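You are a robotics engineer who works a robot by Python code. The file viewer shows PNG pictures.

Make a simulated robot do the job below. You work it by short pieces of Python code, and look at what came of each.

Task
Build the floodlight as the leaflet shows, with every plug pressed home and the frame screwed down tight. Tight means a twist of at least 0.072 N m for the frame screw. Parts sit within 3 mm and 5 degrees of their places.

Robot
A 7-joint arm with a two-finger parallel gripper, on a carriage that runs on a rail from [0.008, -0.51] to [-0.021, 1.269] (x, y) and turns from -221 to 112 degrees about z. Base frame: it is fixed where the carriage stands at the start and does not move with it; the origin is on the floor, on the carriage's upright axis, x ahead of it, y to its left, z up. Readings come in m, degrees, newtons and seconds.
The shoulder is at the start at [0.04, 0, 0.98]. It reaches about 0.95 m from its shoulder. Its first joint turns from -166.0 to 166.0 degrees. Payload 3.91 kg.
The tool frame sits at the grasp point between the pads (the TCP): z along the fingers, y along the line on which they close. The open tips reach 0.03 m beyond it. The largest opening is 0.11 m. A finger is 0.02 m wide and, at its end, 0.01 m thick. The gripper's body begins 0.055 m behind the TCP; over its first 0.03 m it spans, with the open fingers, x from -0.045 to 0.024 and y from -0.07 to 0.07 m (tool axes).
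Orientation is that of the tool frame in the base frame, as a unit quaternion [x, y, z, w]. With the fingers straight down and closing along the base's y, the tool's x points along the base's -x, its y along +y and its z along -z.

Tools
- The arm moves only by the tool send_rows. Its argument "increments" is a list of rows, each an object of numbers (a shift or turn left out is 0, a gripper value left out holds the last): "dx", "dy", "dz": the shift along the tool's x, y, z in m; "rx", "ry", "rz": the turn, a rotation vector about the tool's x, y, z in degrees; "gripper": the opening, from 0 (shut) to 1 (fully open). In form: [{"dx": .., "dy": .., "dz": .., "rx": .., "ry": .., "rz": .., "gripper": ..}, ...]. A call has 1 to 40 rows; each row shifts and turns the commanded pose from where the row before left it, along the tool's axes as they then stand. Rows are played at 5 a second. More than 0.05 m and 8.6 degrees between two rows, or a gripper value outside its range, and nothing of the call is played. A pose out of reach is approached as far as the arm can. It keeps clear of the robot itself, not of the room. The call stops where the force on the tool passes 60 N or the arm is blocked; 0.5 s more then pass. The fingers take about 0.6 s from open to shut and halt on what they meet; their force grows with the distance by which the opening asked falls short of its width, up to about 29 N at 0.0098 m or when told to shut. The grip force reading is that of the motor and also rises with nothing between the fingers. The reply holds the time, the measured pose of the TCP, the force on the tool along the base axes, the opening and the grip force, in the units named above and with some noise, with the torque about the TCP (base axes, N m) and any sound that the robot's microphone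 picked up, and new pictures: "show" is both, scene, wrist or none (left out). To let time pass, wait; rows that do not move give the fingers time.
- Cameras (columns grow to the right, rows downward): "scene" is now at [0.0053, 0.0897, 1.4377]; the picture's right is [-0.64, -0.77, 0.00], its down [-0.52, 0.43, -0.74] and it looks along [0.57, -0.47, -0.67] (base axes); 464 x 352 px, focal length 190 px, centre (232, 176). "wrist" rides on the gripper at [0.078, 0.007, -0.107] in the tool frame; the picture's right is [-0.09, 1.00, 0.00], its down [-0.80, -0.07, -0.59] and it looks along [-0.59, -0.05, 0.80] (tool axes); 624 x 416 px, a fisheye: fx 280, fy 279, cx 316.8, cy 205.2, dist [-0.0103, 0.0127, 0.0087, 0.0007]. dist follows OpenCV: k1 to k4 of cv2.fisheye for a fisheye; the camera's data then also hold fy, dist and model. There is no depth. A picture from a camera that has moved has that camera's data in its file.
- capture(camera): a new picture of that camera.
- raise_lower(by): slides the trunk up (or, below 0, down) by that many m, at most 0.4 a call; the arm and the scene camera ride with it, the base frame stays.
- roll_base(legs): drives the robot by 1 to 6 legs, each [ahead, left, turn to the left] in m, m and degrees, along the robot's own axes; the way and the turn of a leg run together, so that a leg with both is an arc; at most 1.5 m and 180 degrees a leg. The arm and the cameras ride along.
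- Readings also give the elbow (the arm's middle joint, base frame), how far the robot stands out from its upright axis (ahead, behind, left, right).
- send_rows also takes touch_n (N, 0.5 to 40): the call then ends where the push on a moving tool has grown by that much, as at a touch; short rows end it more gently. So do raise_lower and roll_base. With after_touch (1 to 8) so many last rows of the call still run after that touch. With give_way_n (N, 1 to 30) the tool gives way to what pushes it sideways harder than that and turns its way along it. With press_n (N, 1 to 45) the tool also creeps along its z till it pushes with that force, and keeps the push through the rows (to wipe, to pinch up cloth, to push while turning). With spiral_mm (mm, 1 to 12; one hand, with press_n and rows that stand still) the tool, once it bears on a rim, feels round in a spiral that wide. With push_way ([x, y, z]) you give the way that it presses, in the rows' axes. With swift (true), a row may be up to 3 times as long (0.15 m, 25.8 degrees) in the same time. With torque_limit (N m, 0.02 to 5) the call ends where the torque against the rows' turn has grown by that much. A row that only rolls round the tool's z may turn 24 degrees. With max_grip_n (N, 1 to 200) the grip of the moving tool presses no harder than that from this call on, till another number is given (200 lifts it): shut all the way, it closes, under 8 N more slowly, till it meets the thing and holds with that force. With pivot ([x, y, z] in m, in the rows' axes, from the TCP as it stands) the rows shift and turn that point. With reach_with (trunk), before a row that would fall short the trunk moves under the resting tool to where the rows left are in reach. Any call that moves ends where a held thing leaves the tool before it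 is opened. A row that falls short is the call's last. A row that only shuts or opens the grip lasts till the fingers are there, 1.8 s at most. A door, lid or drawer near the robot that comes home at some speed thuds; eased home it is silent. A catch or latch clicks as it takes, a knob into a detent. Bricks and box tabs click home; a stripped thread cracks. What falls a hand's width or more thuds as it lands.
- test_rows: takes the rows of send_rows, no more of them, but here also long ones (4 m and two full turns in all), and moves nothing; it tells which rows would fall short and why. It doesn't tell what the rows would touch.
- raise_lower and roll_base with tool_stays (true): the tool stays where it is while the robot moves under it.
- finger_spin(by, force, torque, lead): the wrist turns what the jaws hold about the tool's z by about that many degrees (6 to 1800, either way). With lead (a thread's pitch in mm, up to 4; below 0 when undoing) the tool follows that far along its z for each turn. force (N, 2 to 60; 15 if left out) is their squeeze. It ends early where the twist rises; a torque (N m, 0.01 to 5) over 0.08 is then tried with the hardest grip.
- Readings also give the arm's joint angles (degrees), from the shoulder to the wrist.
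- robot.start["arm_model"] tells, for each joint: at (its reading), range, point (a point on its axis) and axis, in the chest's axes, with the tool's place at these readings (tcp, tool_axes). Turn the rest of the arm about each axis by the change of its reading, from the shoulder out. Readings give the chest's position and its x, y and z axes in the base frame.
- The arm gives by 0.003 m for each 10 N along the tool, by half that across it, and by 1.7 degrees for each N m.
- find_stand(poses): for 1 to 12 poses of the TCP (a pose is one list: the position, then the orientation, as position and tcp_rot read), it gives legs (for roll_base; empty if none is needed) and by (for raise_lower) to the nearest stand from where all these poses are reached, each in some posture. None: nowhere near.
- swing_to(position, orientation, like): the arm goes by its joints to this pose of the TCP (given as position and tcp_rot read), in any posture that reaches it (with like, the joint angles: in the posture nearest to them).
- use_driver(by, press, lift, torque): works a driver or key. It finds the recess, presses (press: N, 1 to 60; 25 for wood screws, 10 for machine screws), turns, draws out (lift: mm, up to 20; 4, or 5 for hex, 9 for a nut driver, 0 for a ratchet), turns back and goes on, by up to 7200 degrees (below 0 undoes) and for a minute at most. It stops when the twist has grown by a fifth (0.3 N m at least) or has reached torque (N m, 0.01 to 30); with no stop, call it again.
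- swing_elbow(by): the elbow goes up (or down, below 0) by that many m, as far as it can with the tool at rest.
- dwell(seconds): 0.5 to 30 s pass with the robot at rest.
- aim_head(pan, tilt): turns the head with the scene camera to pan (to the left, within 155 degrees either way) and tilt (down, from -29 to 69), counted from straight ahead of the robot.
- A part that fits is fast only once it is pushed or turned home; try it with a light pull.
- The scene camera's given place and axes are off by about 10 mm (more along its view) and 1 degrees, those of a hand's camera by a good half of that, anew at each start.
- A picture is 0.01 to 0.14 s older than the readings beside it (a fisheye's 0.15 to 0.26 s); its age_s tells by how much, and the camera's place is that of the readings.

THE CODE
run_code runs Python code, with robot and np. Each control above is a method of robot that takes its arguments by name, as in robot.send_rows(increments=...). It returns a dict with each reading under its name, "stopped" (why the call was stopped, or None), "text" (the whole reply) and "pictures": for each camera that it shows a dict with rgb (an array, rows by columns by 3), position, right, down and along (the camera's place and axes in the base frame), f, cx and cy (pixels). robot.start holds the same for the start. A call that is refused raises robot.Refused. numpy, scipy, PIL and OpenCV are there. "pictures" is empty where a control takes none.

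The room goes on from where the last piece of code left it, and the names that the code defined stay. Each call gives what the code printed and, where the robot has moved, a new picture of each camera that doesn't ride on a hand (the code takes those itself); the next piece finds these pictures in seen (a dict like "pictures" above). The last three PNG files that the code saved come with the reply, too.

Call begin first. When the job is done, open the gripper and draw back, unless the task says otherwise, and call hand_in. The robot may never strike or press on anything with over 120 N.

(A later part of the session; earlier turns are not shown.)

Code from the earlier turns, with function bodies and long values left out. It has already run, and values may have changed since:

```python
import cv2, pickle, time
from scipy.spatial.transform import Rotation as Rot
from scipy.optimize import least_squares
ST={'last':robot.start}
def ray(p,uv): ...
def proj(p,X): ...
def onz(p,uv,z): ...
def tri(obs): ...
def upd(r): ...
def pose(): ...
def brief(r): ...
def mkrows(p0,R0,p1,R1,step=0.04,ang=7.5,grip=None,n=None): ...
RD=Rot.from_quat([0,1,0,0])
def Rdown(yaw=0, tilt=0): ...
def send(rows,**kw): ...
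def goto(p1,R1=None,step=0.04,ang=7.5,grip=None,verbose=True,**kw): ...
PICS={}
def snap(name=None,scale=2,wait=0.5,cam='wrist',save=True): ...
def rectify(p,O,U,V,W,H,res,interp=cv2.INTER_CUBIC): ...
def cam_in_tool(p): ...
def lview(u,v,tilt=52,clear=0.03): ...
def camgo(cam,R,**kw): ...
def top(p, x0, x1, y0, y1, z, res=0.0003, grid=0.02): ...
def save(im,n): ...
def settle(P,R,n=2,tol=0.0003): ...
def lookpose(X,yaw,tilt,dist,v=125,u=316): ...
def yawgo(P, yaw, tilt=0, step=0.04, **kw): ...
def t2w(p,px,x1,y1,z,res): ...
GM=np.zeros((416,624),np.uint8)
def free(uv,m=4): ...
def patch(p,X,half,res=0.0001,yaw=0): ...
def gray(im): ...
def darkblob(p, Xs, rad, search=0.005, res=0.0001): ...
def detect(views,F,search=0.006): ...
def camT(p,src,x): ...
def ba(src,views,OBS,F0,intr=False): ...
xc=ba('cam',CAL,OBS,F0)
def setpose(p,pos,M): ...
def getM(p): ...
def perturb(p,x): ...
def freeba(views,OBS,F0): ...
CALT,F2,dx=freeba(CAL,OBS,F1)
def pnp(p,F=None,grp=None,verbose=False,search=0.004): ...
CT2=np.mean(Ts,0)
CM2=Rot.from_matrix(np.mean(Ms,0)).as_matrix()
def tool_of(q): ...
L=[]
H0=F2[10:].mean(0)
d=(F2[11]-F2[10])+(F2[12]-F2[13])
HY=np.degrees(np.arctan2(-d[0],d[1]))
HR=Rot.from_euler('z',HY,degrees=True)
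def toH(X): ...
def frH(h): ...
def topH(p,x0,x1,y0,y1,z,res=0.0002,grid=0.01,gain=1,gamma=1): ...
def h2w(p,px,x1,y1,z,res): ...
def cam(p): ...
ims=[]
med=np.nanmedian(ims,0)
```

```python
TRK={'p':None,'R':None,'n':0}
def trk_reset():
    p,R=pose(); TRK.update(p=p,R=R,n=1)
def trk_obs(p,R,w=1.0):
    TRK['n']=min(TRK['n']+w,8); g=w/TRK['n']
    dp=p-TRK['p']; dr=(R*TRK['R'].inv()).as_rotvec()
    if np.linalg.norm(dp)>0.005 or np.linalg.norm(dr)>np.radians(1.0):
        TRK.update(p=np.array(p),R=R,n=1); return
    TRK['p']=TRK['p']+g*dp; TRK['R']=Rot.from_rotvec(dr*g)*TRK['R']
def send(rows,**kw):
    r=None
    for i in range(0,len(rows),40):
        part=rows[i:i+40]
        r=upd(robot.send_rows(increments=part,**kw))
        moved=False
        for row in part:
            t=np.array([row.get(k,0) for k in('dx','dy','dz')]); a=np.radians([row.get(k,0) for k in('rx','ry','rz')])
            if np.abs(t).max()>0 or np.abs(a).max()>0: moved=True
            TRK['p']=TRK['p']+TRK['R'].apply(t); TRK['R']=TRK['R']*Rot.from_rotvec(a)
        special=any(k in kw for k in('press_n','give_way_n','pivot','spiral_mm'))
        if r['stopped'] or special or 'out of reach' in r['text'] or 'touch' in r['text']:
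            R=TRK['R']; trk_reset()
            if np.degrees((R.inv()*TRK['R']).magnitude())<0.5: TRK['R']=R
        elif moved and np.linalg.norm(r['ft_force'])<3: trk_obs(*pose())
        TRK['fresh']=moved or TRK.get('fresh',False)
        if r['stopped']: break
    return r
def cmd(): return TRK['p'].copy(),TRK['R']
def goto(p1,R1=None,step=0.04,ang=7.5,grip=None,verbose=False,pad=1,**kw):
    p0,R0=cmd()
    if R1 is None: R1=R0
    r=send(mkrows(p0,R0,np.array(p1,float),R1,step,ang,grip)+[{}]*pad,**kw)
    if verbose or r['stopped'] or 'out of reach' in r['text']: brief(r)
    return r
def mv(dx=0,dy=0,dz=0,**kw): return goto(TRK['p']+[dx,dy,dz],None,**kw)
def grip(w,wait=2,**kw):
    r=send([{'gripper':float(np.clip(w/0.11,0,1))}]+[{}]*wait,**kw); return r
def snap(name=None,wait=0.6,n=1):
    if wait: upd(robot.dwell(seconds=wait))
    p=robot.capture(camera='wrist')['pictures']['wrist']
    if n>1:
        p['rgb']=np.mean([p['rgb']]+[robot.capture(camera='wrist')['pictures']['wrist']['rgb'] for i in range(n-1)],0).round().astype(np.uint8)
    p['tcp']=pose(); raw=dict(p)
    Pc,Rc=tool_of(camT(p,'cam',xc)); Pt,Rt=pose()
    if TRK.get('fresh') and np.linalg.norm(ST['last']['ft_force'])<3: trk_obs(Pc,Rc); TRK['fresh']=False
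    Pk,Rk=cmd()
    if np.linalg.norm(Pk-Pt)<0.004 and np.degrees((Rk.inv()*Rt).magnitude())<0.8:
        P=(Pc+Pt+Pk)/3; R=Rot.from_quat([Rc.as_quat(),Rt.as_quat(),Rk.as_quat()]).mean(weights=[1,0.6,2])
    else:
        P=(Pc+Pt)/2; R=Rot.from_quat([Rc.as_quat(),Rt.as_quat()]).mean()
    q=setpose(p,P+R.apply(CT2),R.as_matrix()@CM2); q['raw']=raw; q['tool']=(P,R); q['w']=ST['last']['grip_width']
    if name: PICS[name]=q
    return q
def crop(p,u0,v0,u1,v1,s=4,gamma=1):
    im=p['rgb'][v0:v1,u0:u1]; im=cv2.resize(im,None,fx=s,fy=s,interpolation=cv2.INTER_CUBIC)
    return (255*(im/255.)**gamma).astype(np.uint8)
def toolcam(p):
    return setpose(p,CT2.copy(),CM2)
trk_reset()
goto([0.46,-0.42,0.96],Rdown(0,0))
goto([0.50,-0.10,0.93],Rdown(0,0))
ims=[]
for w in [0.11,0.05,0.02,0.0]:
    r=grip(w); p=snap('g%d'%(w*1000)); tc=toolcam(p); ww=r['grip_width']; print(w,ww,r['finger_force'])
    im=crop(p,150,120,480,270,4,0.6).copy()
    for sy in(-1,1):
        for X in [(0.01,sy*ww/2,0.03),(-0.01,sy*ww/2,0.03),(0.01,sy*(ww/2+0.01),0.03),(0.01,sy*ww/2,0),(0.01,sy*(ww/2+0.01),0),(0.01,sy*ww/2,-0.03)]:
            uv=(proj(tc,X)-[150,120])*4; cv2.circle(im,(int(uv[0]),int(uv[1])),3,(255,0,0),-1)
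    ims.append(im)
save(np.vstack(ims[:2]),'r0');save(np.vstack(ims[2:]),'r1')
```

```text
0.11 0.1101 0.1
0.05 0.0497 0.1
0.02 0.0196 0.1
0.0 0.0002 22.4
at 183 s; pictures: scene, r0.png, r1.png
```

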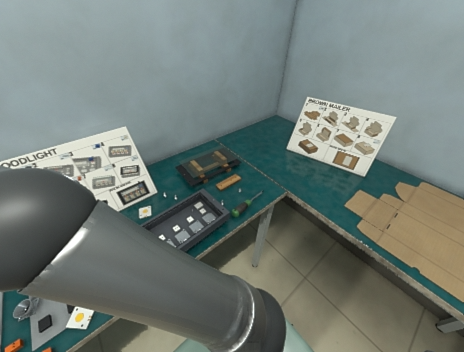

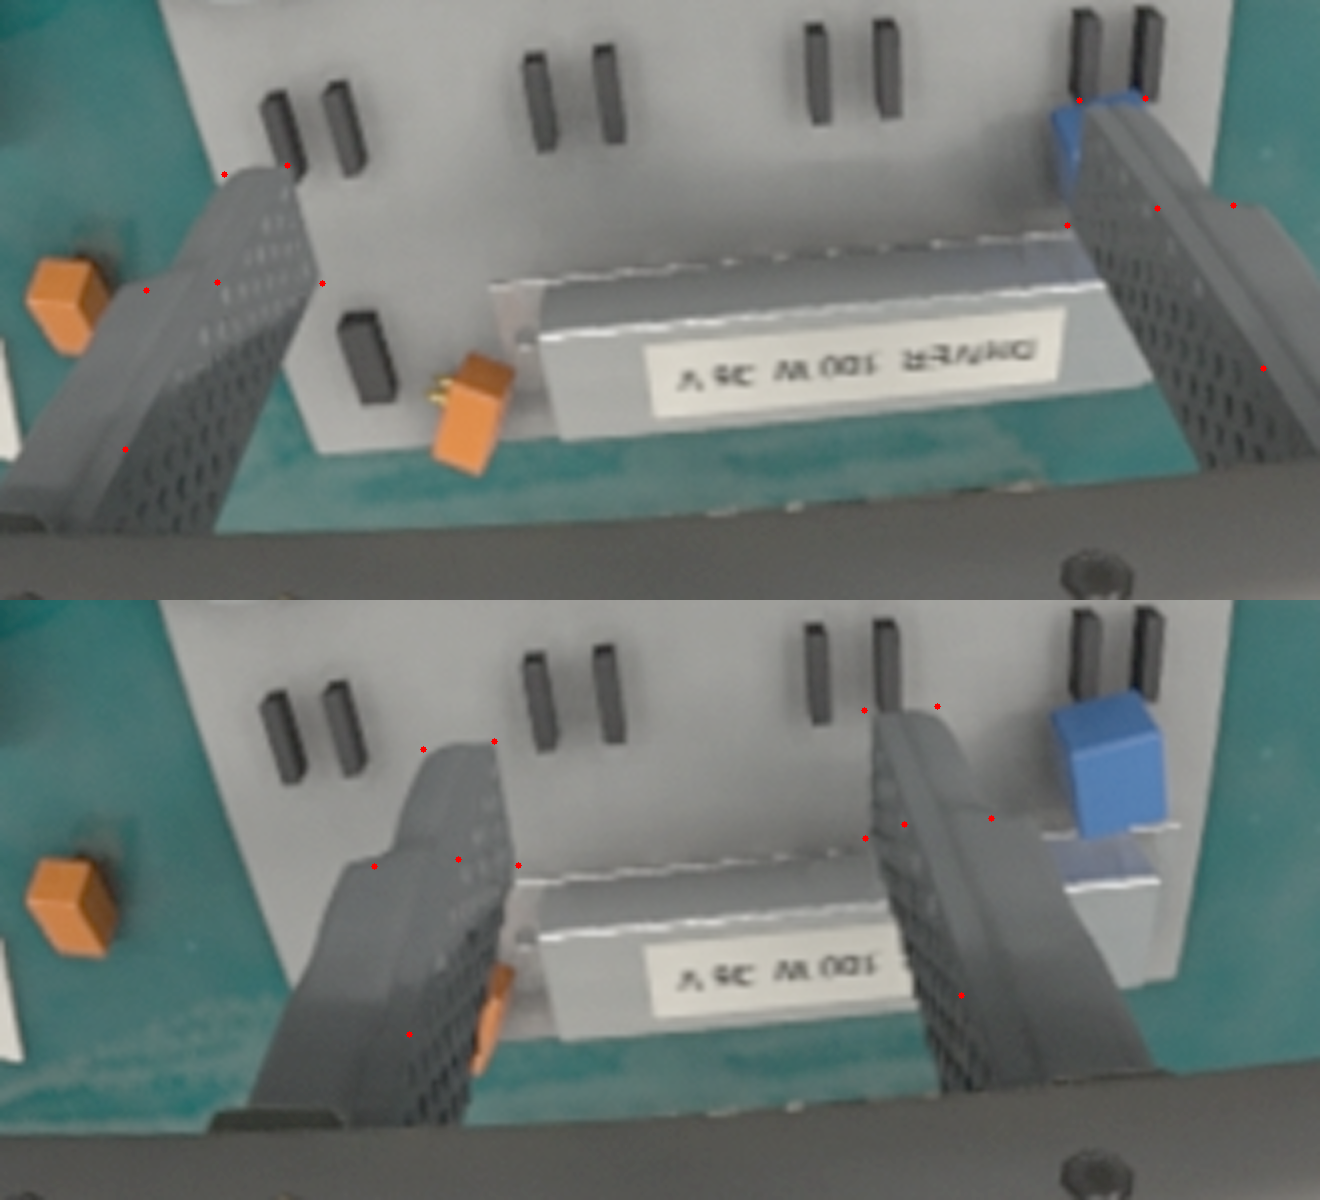

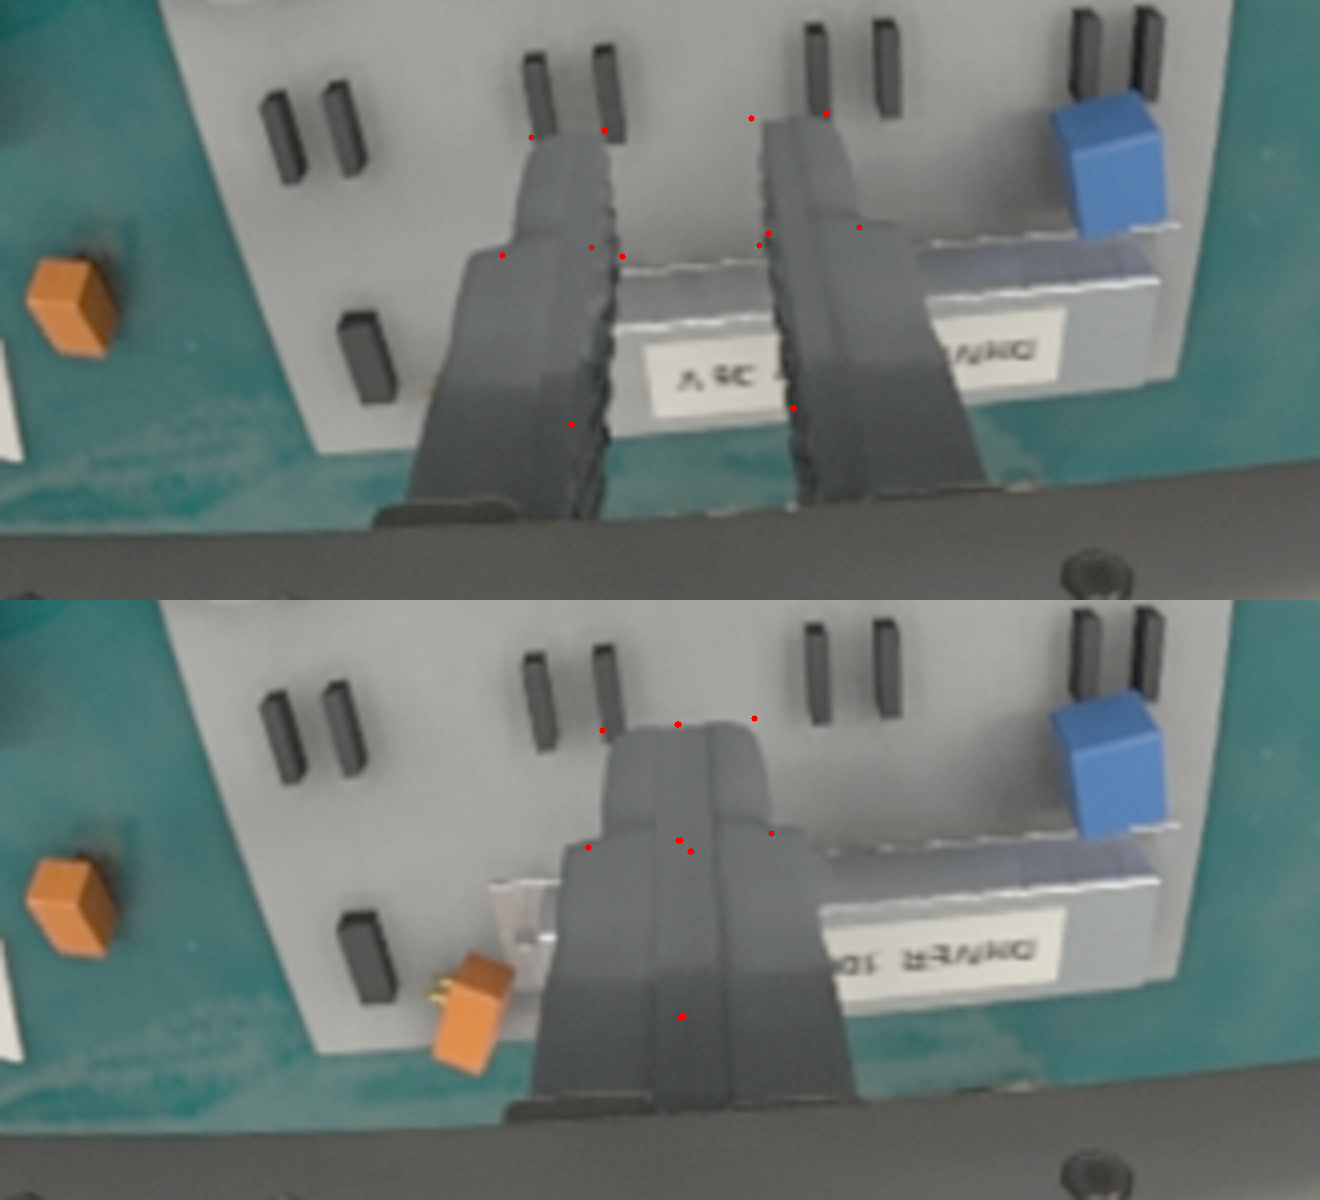

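```python
FY=0.0007
grip(0.11)
goto([0.44,-0.36,1.02],Rdown(0,0))
r=upd(robot.roll_base(legs=[[0,0.18,0]])); trk_reset(); brief(r); print(r['joint angles'],r['robot x, y, heading'])
P,R=cmd()
r=upd(robot.swing_to(position=[0.46,-0.18,1.0],orientation=list(Rdown(0,0).as_quat()),like=[-5,10,0,115,0,55,5])); trk_reset(); brief(r); print(r['joint angles'],r['elbow'])
```

```text
t 188.9 pos [0.4377, -0.1785, 1.016] q [-0.003, 1.0, 0.001, -0.001] F [-0.4, 0.2, 0.3] M [0.0, -0.04, 0.02] w 0.1101 gf 0.1 stop: None
[-38.2, 4.2, -35.2, 114.8, 2.8, 61.9, 2.7] [0.0045, -0.2219, 1.2]
t 190.9 pos [0.4602, -0.1798, 1.0003] q [-0.002, 1.0, 0.0, -0.002] F [-0.7, 0.0, -0.7] M [-0.02, 0.0, 0.01] w 0.1101 gf 0.1 stop: None
[-4.1, 7.6, -0.2, 112.5, 0.1, 60.1, 5.0] [0.1325, -0.2097, 1.3522]
at 191 s; pictures: scene
```

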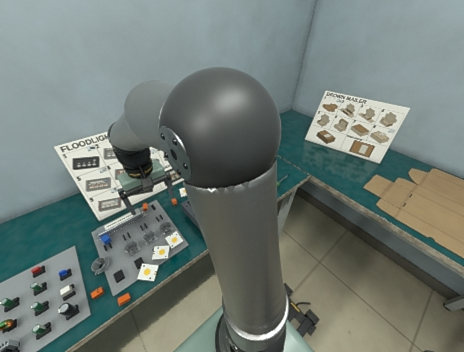

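```python
def view(name,X,yaw,tilt,dist=0.19,v=120,u=322,zmin=0.885,n=1):
    P,R=lookpose(X,yaw,tilt,dist,v,u)
    if P[2]<zmin: P[2]=zmin
    yawgo(P,yaw,tilt)
    return snap(name,n=n)
def yawof(R):
    x=R.apply([0,1,0]); y0=np.degrees(np.arctan2(-x[0],x[1])); return y0-360 if y0>160 else y0
def yawgo(P,yaw,tilt=0,step=0.04,**kw):
    p0,R0=cmd(); y0=yawof(R0)
    if abs(yaw-y0)>120:
        goto((p0+np.array(P))/2,Rdown((yaw+y0)/2,tilt),step=step,pad=0)
    return goto(P,Rdown(yaw,tilt),step=step,**kw)
def zoom(p,X,half=0.03,size=400,gamma=0.8):
    # a pinhole view aimed at X, with base z upward in the picture
    d=np.array(X)-p['position']; D=np.linalg.norm(d); d/=D
    up=np.array([0,0,1.0]) if abs(d[2])<0.985 else -p['down']*-1
    r=np.cross(d,up); r/=np.linalg.norm(r); dn=np.cross(d,r)
    O=np.array(X)-half*r-half*dn
    im=rectify(p,O,r,dn,2*half+1e-9,2*half+1e-9,2*half/size)
    im=(255*(im/255.)**gamma).astype(np.uint8)
    return im,(O,r,dn,2*half/size)
def zuv(p,Z,px): O,r,dn,res=Z; return proj(p,O+r*px[0]*res+dn*px[1]*res)
def zpx(p,Z,X):
    O,r,dn,res=Z; n=np.cross(r,dn); X=np.atleast_2d(X); d=X-p['position']; t=((O-p['position'])@n)/(d@n); Y=p['position']+d*t[:,None]-O
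    return np.stack([Y@r,Y@dn],1)/res
B0=np.array([0.548,0.001,0.808])
names=[]
for i,(yaw,tilt) in enumerate([(0,-12),(0,20),(-70,15),(-120,15),(70,20),(110,15)]):
    view('b%d'%i,B0,yaw,tilt,0.18); names.append('b%d'%i)
ims=[zoom(PICS[n],B0,0.03,500)[0] for n in names]
save(np.vstack([np.hstack(ims[:3]),np.hstack(ims[3:])]),'r0')
print([PICS[n]['position'] for n in names]); print(ST['last']['joint angles'])
```

```text
[array([0.5305, 0.0003, 1.0033]), array([0.4378, 0.0028, 0.9585]), array([0.5165, 0.0917, 0.9678]), array([0.5961, 0.0838, 0.967 ]), array([ 0.5093, -0.1011,  0.9586]), array([ 0.5815, -0.0903,  0.9682])]
[14.3, 42.8, 45.5, 93.1, -17.1, 54.3, -76.5]
at 210 s; pictures: scene, r0.png
```

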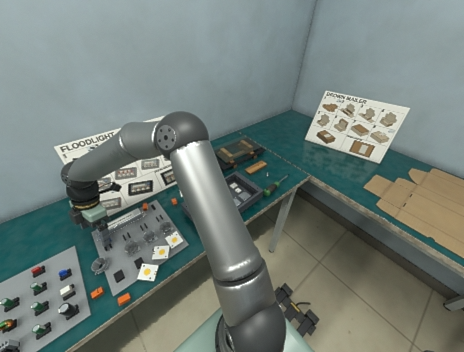

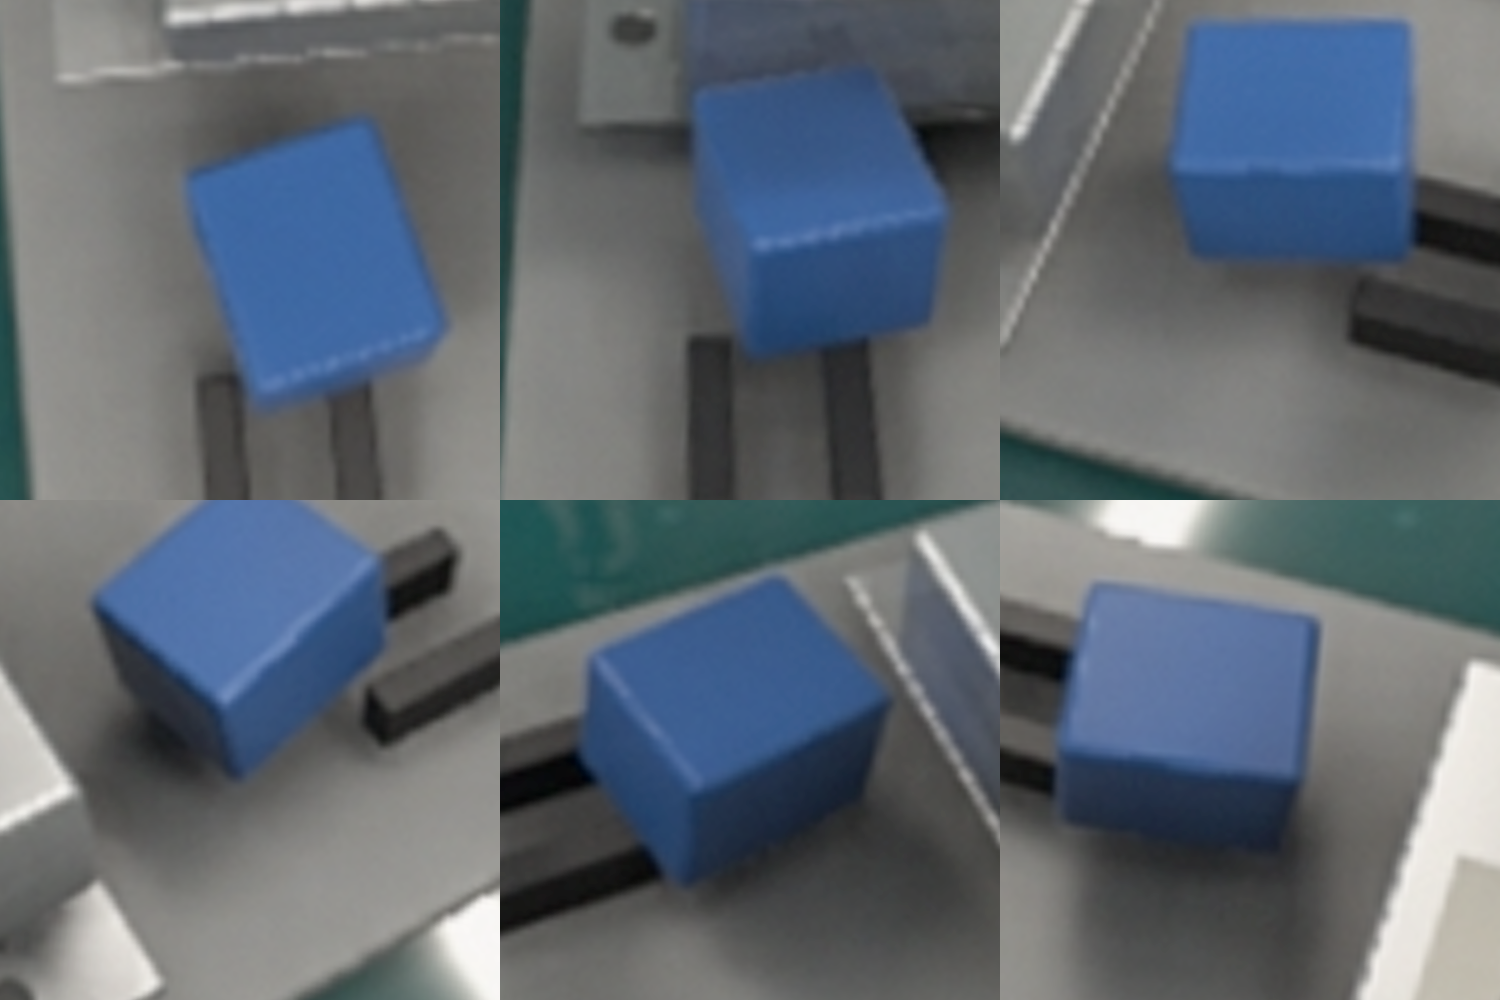

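```python
BOXC=np.array([[i,j,k] for i in(-.5,.5) for j in(-.5,.5) for k in(-.5,.5)])
EDG=[(a,b) for a in range(8) for b in range(a) if np.abs(BOXC[a]-BOXC[b]).sum()==1]
def colmask(im,col):
    f=cv2.GaussianBlur(im.astype(np.float32),(0,0),2); R,G,B=f[...,0],f[...,1],f[...,2]
    if col=='blue': return ((B-R)/(B+R+10)>0.2)&(B>G*1.12)
    if col=='orange': return ((R-B)/(B+R+10)>0.27)&(R>G*1.3)
def contour(p,X,col,half=0.03,size=400):
    im,Z=zoom(p,X,half,size,1); m=colmask(im,col).astype(np.uint8)
    m=cv2.morphologyEx(m,cv2.MORPH_OPEN,np.ones((9,9),np.uint8))
    n,lab,st,ce=cv2.connectedComponentsWithStats(m)
    k=1+np.argmax(st[1:,4]/(1+(np.linalg.norm(ce[1:]-size/2,axis=1)/(size/4))**2))
    c=max(cv2.findContours((lab==k).astype(np.uint8),cv2.RETR_EXTERNAL,cv2.CHAIN_APPROX_NONE)[0],key=len)[:,0].astype(float)+0.5
    c=c[(c.min(1)>3)&(c.max(1)<size-3)]
    return im,Z,c[::5]
def hulldist(pts,c):
    h=cv2.convexHull(pts.astype(np.float32),returnPoints=False)[:,0]; P=pts[h]; E=np.roll(P,-1,0)-P
    N=np.stack([E[:,1],-E[:,0]],1); N/=np.linalg.norm(N,axis=1)[:,None]+1e-12
    if ((P.mean(0)-P)*N).sum()>0: N=-N
    return ((c[:,None]-P[None])*N[None]).sum(2).max(1)
def fitbox(views,X0,R0,dims,col,fixdims=False,half=0.03,show=True,sig=0.0005):
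    D=[contour(p,X0,col,half) for p in views]; n=len(views); dims=np.array(dims,float)
    def unpack(x): return X0+x[:3],Rot.from_rotvec(x[3:6]*50)*R0,dims+x[6:9]
    def res(x):
        C,R,d=unpack(x); out=[]
        for i,(p,(im,Z,c)) in enumerate(zip(views,D)):
            o=x[9+3*i:12+3*i]
            out.append(hulldist(zpx(p,Z,C+o+R.apply(BOXC*d)),c)*Z[3]/0.0008); out.append(o/sig)
        out.append(x[6:9]/(1e-6 if fixdims else 0.01))
        return np.concatenate(out)
    s=least_squares(res,np.zeros(9+3*n),x_scale=0.001,loss='soft_l1',f_scale=1,diff_step=None)
    C,R,d=unpack(s.x); ims=[]
    for i,(p,(im,Z,c)) in enumerate(zip(views,D)):
        im=(255*(im/255.)**0.7).astype(np.uint8); q=zpx(p,Z,C+s.x[9+3*i:12+3*i]+R.apply(BOXC*d))
        for a,b in EDG: cv2.line(im,tuple(q[a].round().astype(int)),tuple(q[b].round().astype(int)),(255,255,0),1)
        for u in c: cv2.circle(im,(int(u[0]),int(u[1])),1,(255,0,255),-1)
        ims.append(im)
    print('C',C,'dims',d*1000,'cost',s.cost.round(1)); print(R.as_matrix())
    return C,R,d,ims
def tile(ims,n=3):
    ims=list(ims)
    while len(ims)%n: ims.append(np.zeros_like(ims[0]))
    return np.vstack([np.hstack(ims[i:i+n]) for i in range(0,len(ims),n)])
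BC,BR_,BD,ims=fitbox([PICS[n] for n in names],np.array([0.546,0.0,0.815]),Rot.from_euler('z',18,degrees=True),[0.026,0.021,0.018],'blue')
save(tile(ims),'r0')
```

```text
C [ 0.5432 -0.0061  0.8229] dims [24.8633 20.4584 18.2856] cost 108.0
[[ 0.9583 -0.2373  0.1589]
 [ 0.2488  0.9669 -0.0561]
 [-0.1403  0.0933  0.9857]]
at 210 s; pictures: r0.png
```

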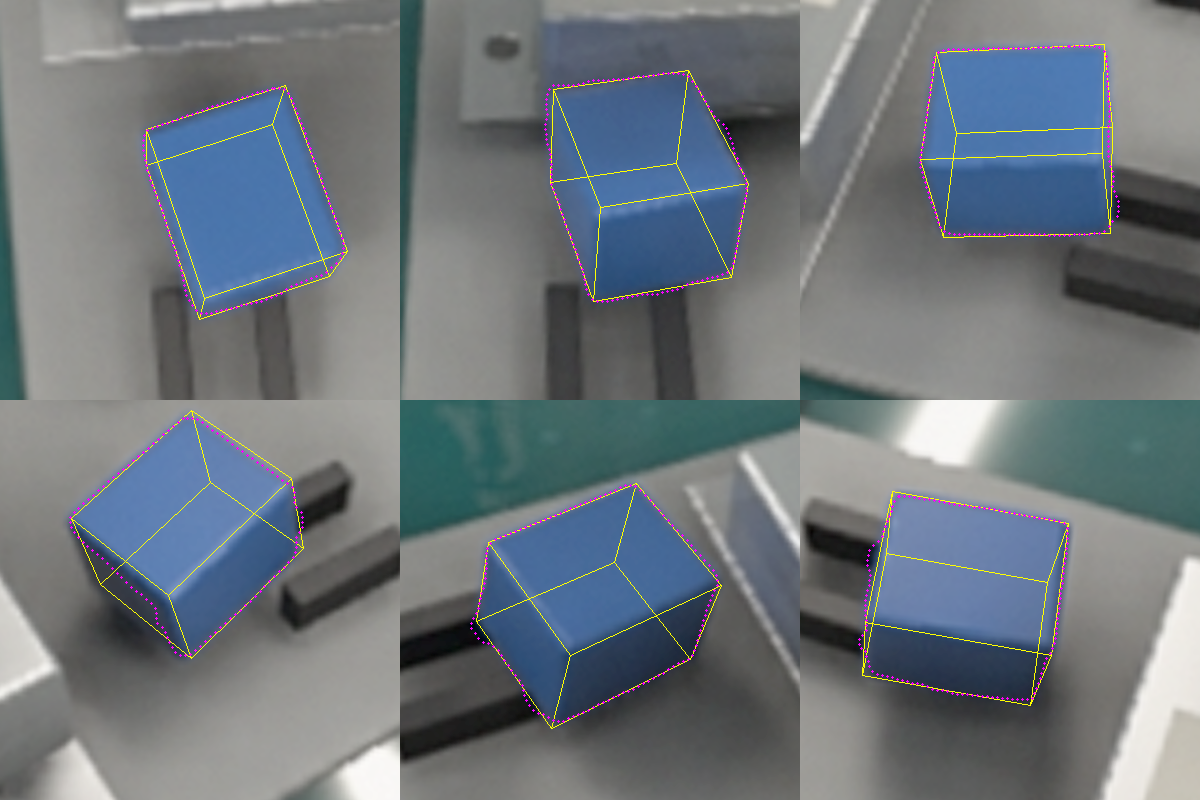

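```python
O1=np.array([0.605,-0.165,0.813]); O2=np.array([0.565,-0.268,0.812]); D0=np.array([0.59,-0.065,0.82])
view('d0',D0,70,5,0.23,zmin=0.92)
view('d1',D0,0,0,0.22,zmin=0.92)
for i,(yaw,tilt) in enumerate([(0,-8),(0,22),(60,15),(-60,15)]):
    view('o1_%d'%i,O1,yaw,tilt,0.19,zmin=0.90)
view('d2',D0,-70,5,0.23,zmin=0.92)
for i,(yaw,tilt) in enumerate([(-80,20),(0,-8),(0,22),(80,20)]):
    view('o2_%d'%i,O2,yaw,tilt,0.19,zmin=0.91)
save(tile([zoom(PICS['o1_%d'%i],O1,0.03,400)[0] for i in range(4)]+[zoom(PICS['o2_%d'%i],O2,0.03,400)[0] for i in range(4)],4),'r0')
save(np.vstack([top(PICS[n],0.55,0.63,-0.19,0.05,0.807,0.00018,0.01) for n in('d0','d1','d2')]),'r1')
```

```text
at 240 s; pictures: scene, r0.png, r1.png
```

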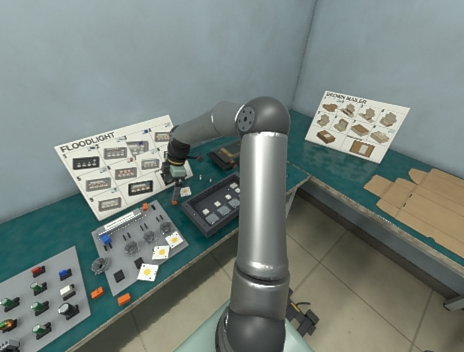

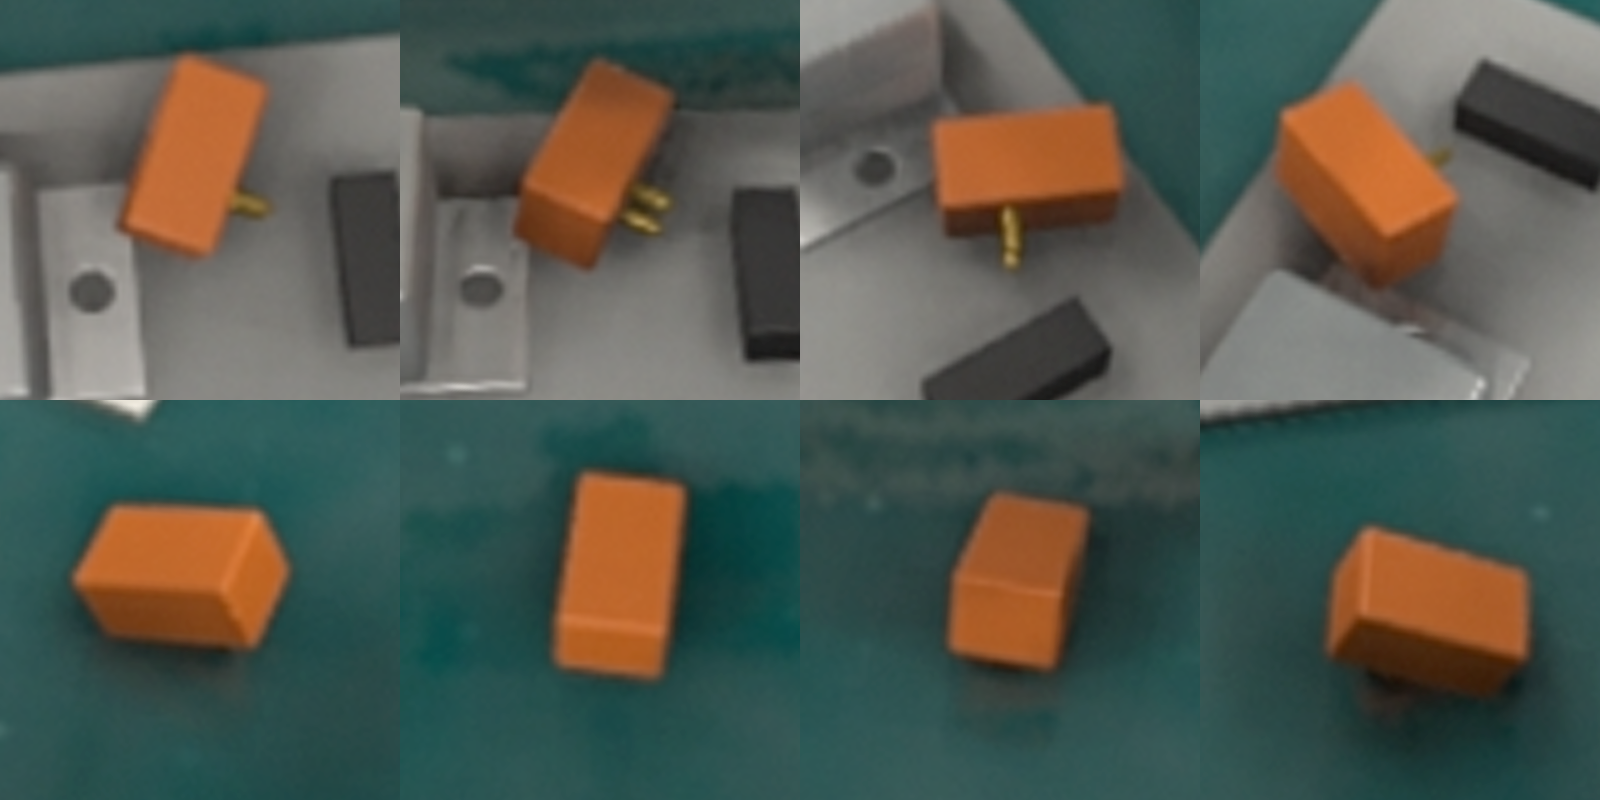

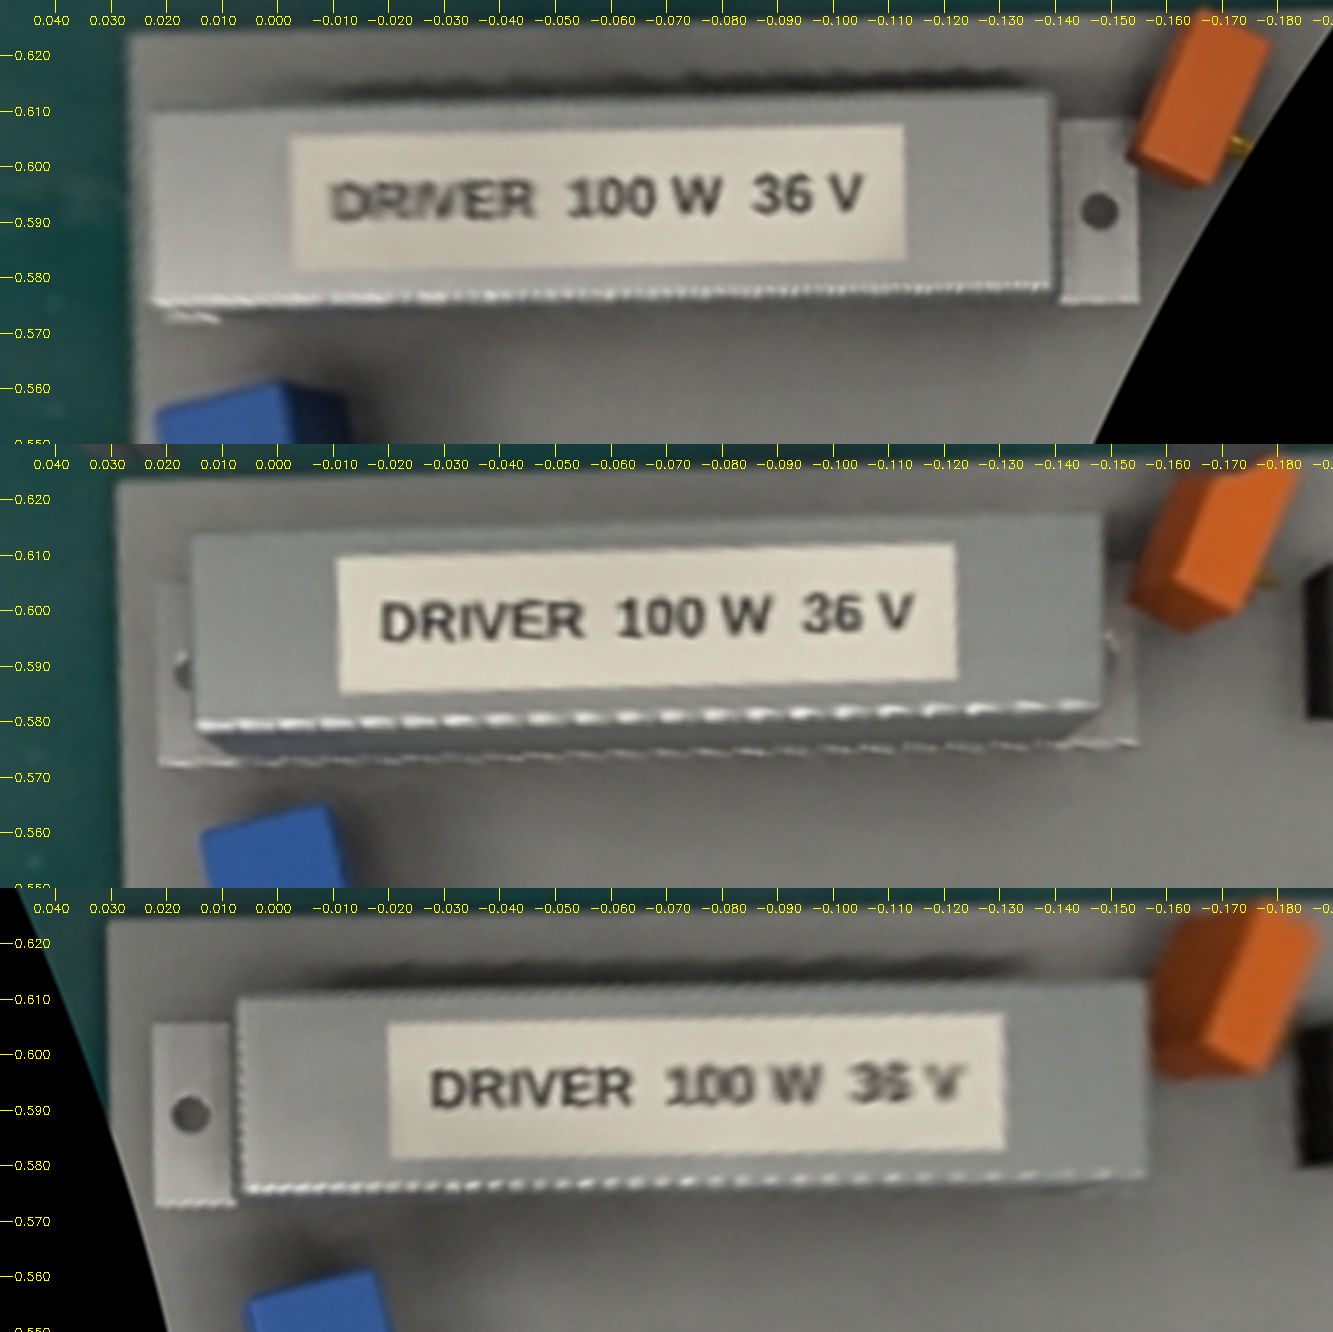

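```python
O1C,O1R,OD1,ims=fitbox([PICS['o1_%d'%i] for i in range(4)],np.array([0.608,-0.165,0.814]),Rot.from_euler('z',-22,degrees=True)*Rot.from_euler('x',-90,degrees=True),[0.027,0.016,0.013],'orange')
O2C,O2R,OD2,ims2=fitbox([PICS['o2_%d'%i] for i in range(4)],np.array([0.566,-0.27,0.816]),Rot.from_euler('z',-5,degrees=True)*Rot.from_euler('y',15,degrees=True),[0.027,0.016,0.013],'orange')
save(tile(ims+ims2,4),'r0')
def dpx(n,px): return proj(PICS[n],np.array([0.63-px[1]*0.00018,0.05-px[0]*0.00018,0.807]))
for nm,a,b,c in [('label tl',(290,137),(336,558-444),(388,1023-888)),('label br',(905,258),(958,679-444),(1005,1148-888)),('label tr',(904,124),(955,543-444),(1004,1013-888)),('label bl',(294,272),(339,694-444),(390,1159-888)),('tray tl',(128,35),(116,482-444),(107,923-888))]:
    print(nm,tri([(PICS['d0'],dpx('d0',a)),(PICS['d1'],dpx('d1',b)),(PICS['d2'],dpx('d2',c))]))
z1=[zoom(PICS['o1_%d'%i],O1,0.03,400)[1] for i in range(4)]
print('tab hole r',tri([(PICS['o1_0'],zuv(PICS['o1_0'],z1[0],(91,291))),(PICS['o1_1'],zuv(PICS['o1_1'],z1[1],(81,288))),(PICS['o1_2'],zuv(PICS['o1_2'],z1[2],(74,168))),(PICS['d0'],dpx('d0',(1099,211)))]))
zb=zoom(PICS['b1'],B0,0.03,500)[1]
print('tab hole l',tri([(PICS['b1'],zuv(PICS['b1'],zb,(132,29))),(PICS['d2'],dpx('d2',(190,1114-888)))]))
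print('pin tips',tri([(PICS['o1_1'],zuv(PICS['o1_1'],z1[1],(268,206))),(PICS['o1_2'],zuv(PICS['o1_2'],z1[2],(214,246))),(PICS['o1_3'],zuv(PICS['o1_3'],z1[3],(248,152)))]))
```

```text
C [ 0.6106 -0.1639  0.8146] dims [26.1156 14.9332 13.8516] cost 58.9
[[ 0.9199  0.0258  0.3913]
 [-0.3877  0.2102  0.8975]
 [-0.0591 -0.9773  0.2034]]
C [ 0.5685 -0.2714  0.8124] dims [26.4586 16.2573 13.4133] cost 29.7
[[ 0.9101  0.2085  0.3582]
 [-0.1895  0.9779 -0.0879]
 [-0.3687  0.0121  0.9295]]
label tl (array([ 0.6011, -0.016 ,  0.8285]), [array([-0.1,  0.2]), array([-0.3,  0. ]), array([-0.2, -0.2])])
label br (array([ 0.5811, -0.1163,  0.829 ]), [array([ 0. , -0.1]), array([ 0.3, -0.3]), array([0.2, 0.3])])
label tr (array([ 0.603, -0.116,  0.829]), [array([-0.1,  0.1]), array([-0. , -0.4]), array([0.2, 0.2])])
label bl (array([ 0.5791, -0.0164,  0.8281]), [array([-0. ,  0.2]), array([-0.4, -0. ]), array([-0.1, -0.2])])
tray tl (array([0.6252, 0.0311, 0.802 ]), [array([-0. ,  0.1]), array([-0.2, -0.2]), array([ 0.1, -0. ])])
tab hole r (array([ 0.5924, -0.1475,  0.8082]), [array([-0.3, -0.9]), array([-0.2, -0.1]), array([-0.2,  0.2]), array([-0.5,  0.7])])
tab hole l (array([0.5898, 0.0162, 0.8031]), [array([-0.6,  0.1]), array([ 0.1, -0.6])])
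pin tips (array([ 0.6019, -0.1746,  0.8159]), [array([0.6, 0.3]), array([-0.2, -0.5]), array([-0.3,  0.1])])
at 240 s; pictures: r0.png
```

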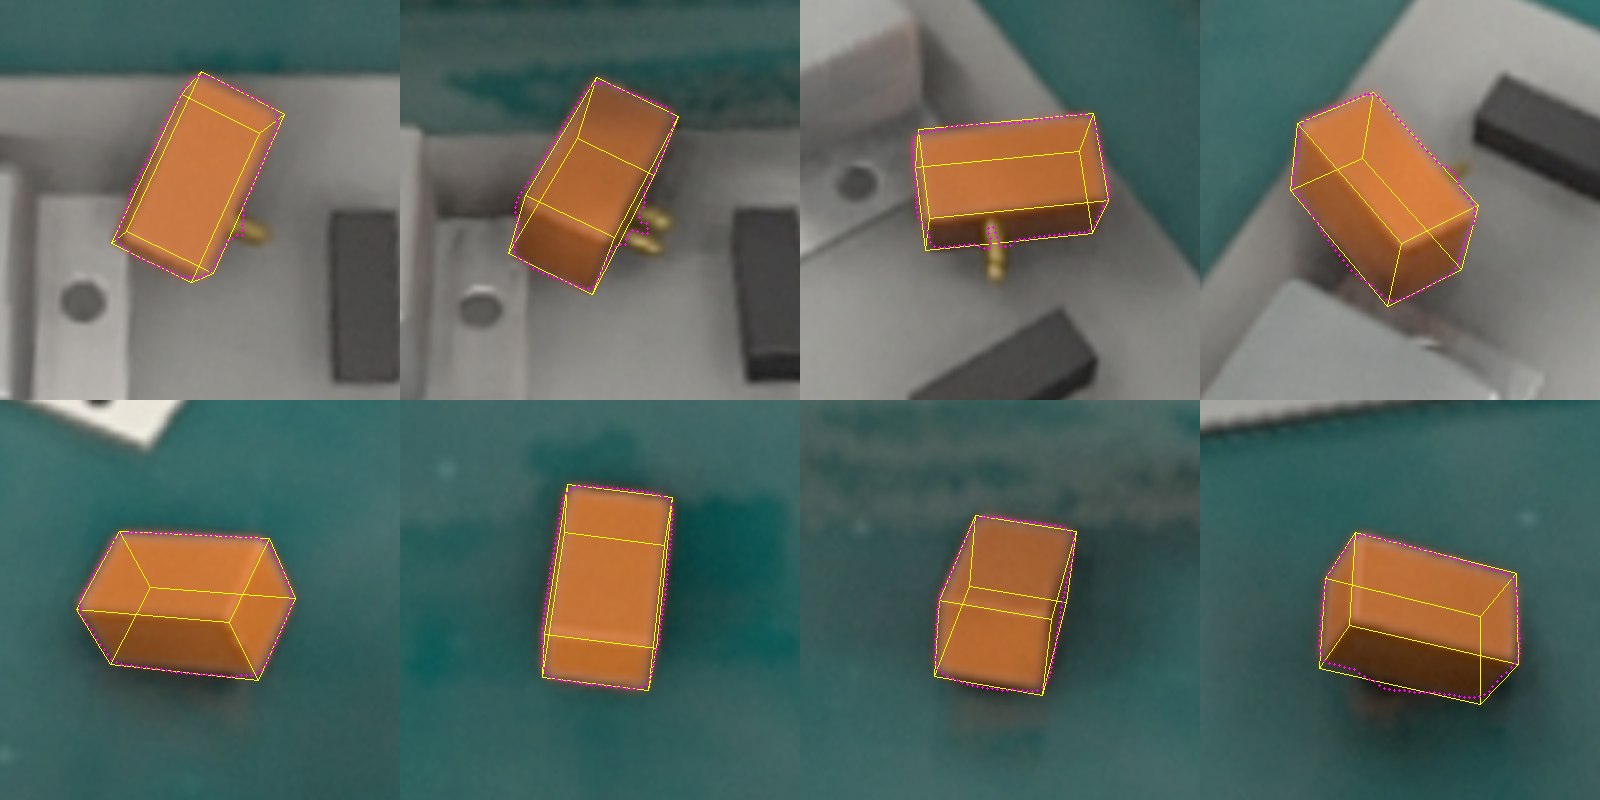

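```python
O3=np.array([0.386,0.058,0.81]); O4=np.array([0.32,0.0,0.81])
goto([0.48,-0.15,0.97],Rdown(40,0))
for i,(yaw,tilt) in enumerate([(70,20),(0,20),(0,-8),(-70,20)]):
    view('o3_%d'%i,O3,yaw,tilt,0.19,zmin=0.91)
for i,(yaw,tilt) in enumerate([(-80,20),(0,-8),(0,12),(80,20)]):
    view('o4_%d'%i,O4,yaw,tilt,0.19,zmin=0.90)
print(ST['last']['joint angles'])
O3C,O3R,OD3,ims=fitbox([PICS['o3_%d'%i] for i in range(4)],O3,Rot.from_euler('z',90,degrees=True)*Rot.from_euler('x',180,degrees=True),[0.026,0.015,0.013],'orange')
O4C,O4R,OD4,ims2=fitbox([PICS['o4_%d'%i] for i in range(4)],O4,Rot.from_euler('z',95,degrees=True),[0.026,0.015,0.013],'orange')
save(tile(ims+ims2,4),'r0')
save(tile([zoom(PICS['o3_%d'%i],O3,0.022,400)[0] for i in range(4)]+[zoom(PICS['o4_%d'%i],O4,0.022,400)[0] for i in range(4)],4),'r1')
```

```text
[-15.5, 2.3, 10.8, 140.8, 33.6, 28.5, -80.8]
C [0.3895 0.0561 0.8083] dims [27.2005 15.039  13.149 ] cost 20.6
[[-0.0216  0.9978 -0.0633]
 [ 0.9998  0.0215 -0.0023]
 [-0.0009 -0.0633 -0.998 ]]
C [0.3241 0.0008 0.8121] dims [26.2306 15.6703 14.1083] cost 13.2
[[-0.0388 -0.9992  0.013 ]
 [ 0.9179 -0.0408 -0.3948]
 [ 0.395  -0.0034  0.9187]]
at 262 s; pictures: scene, r0.png, r1.png
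```

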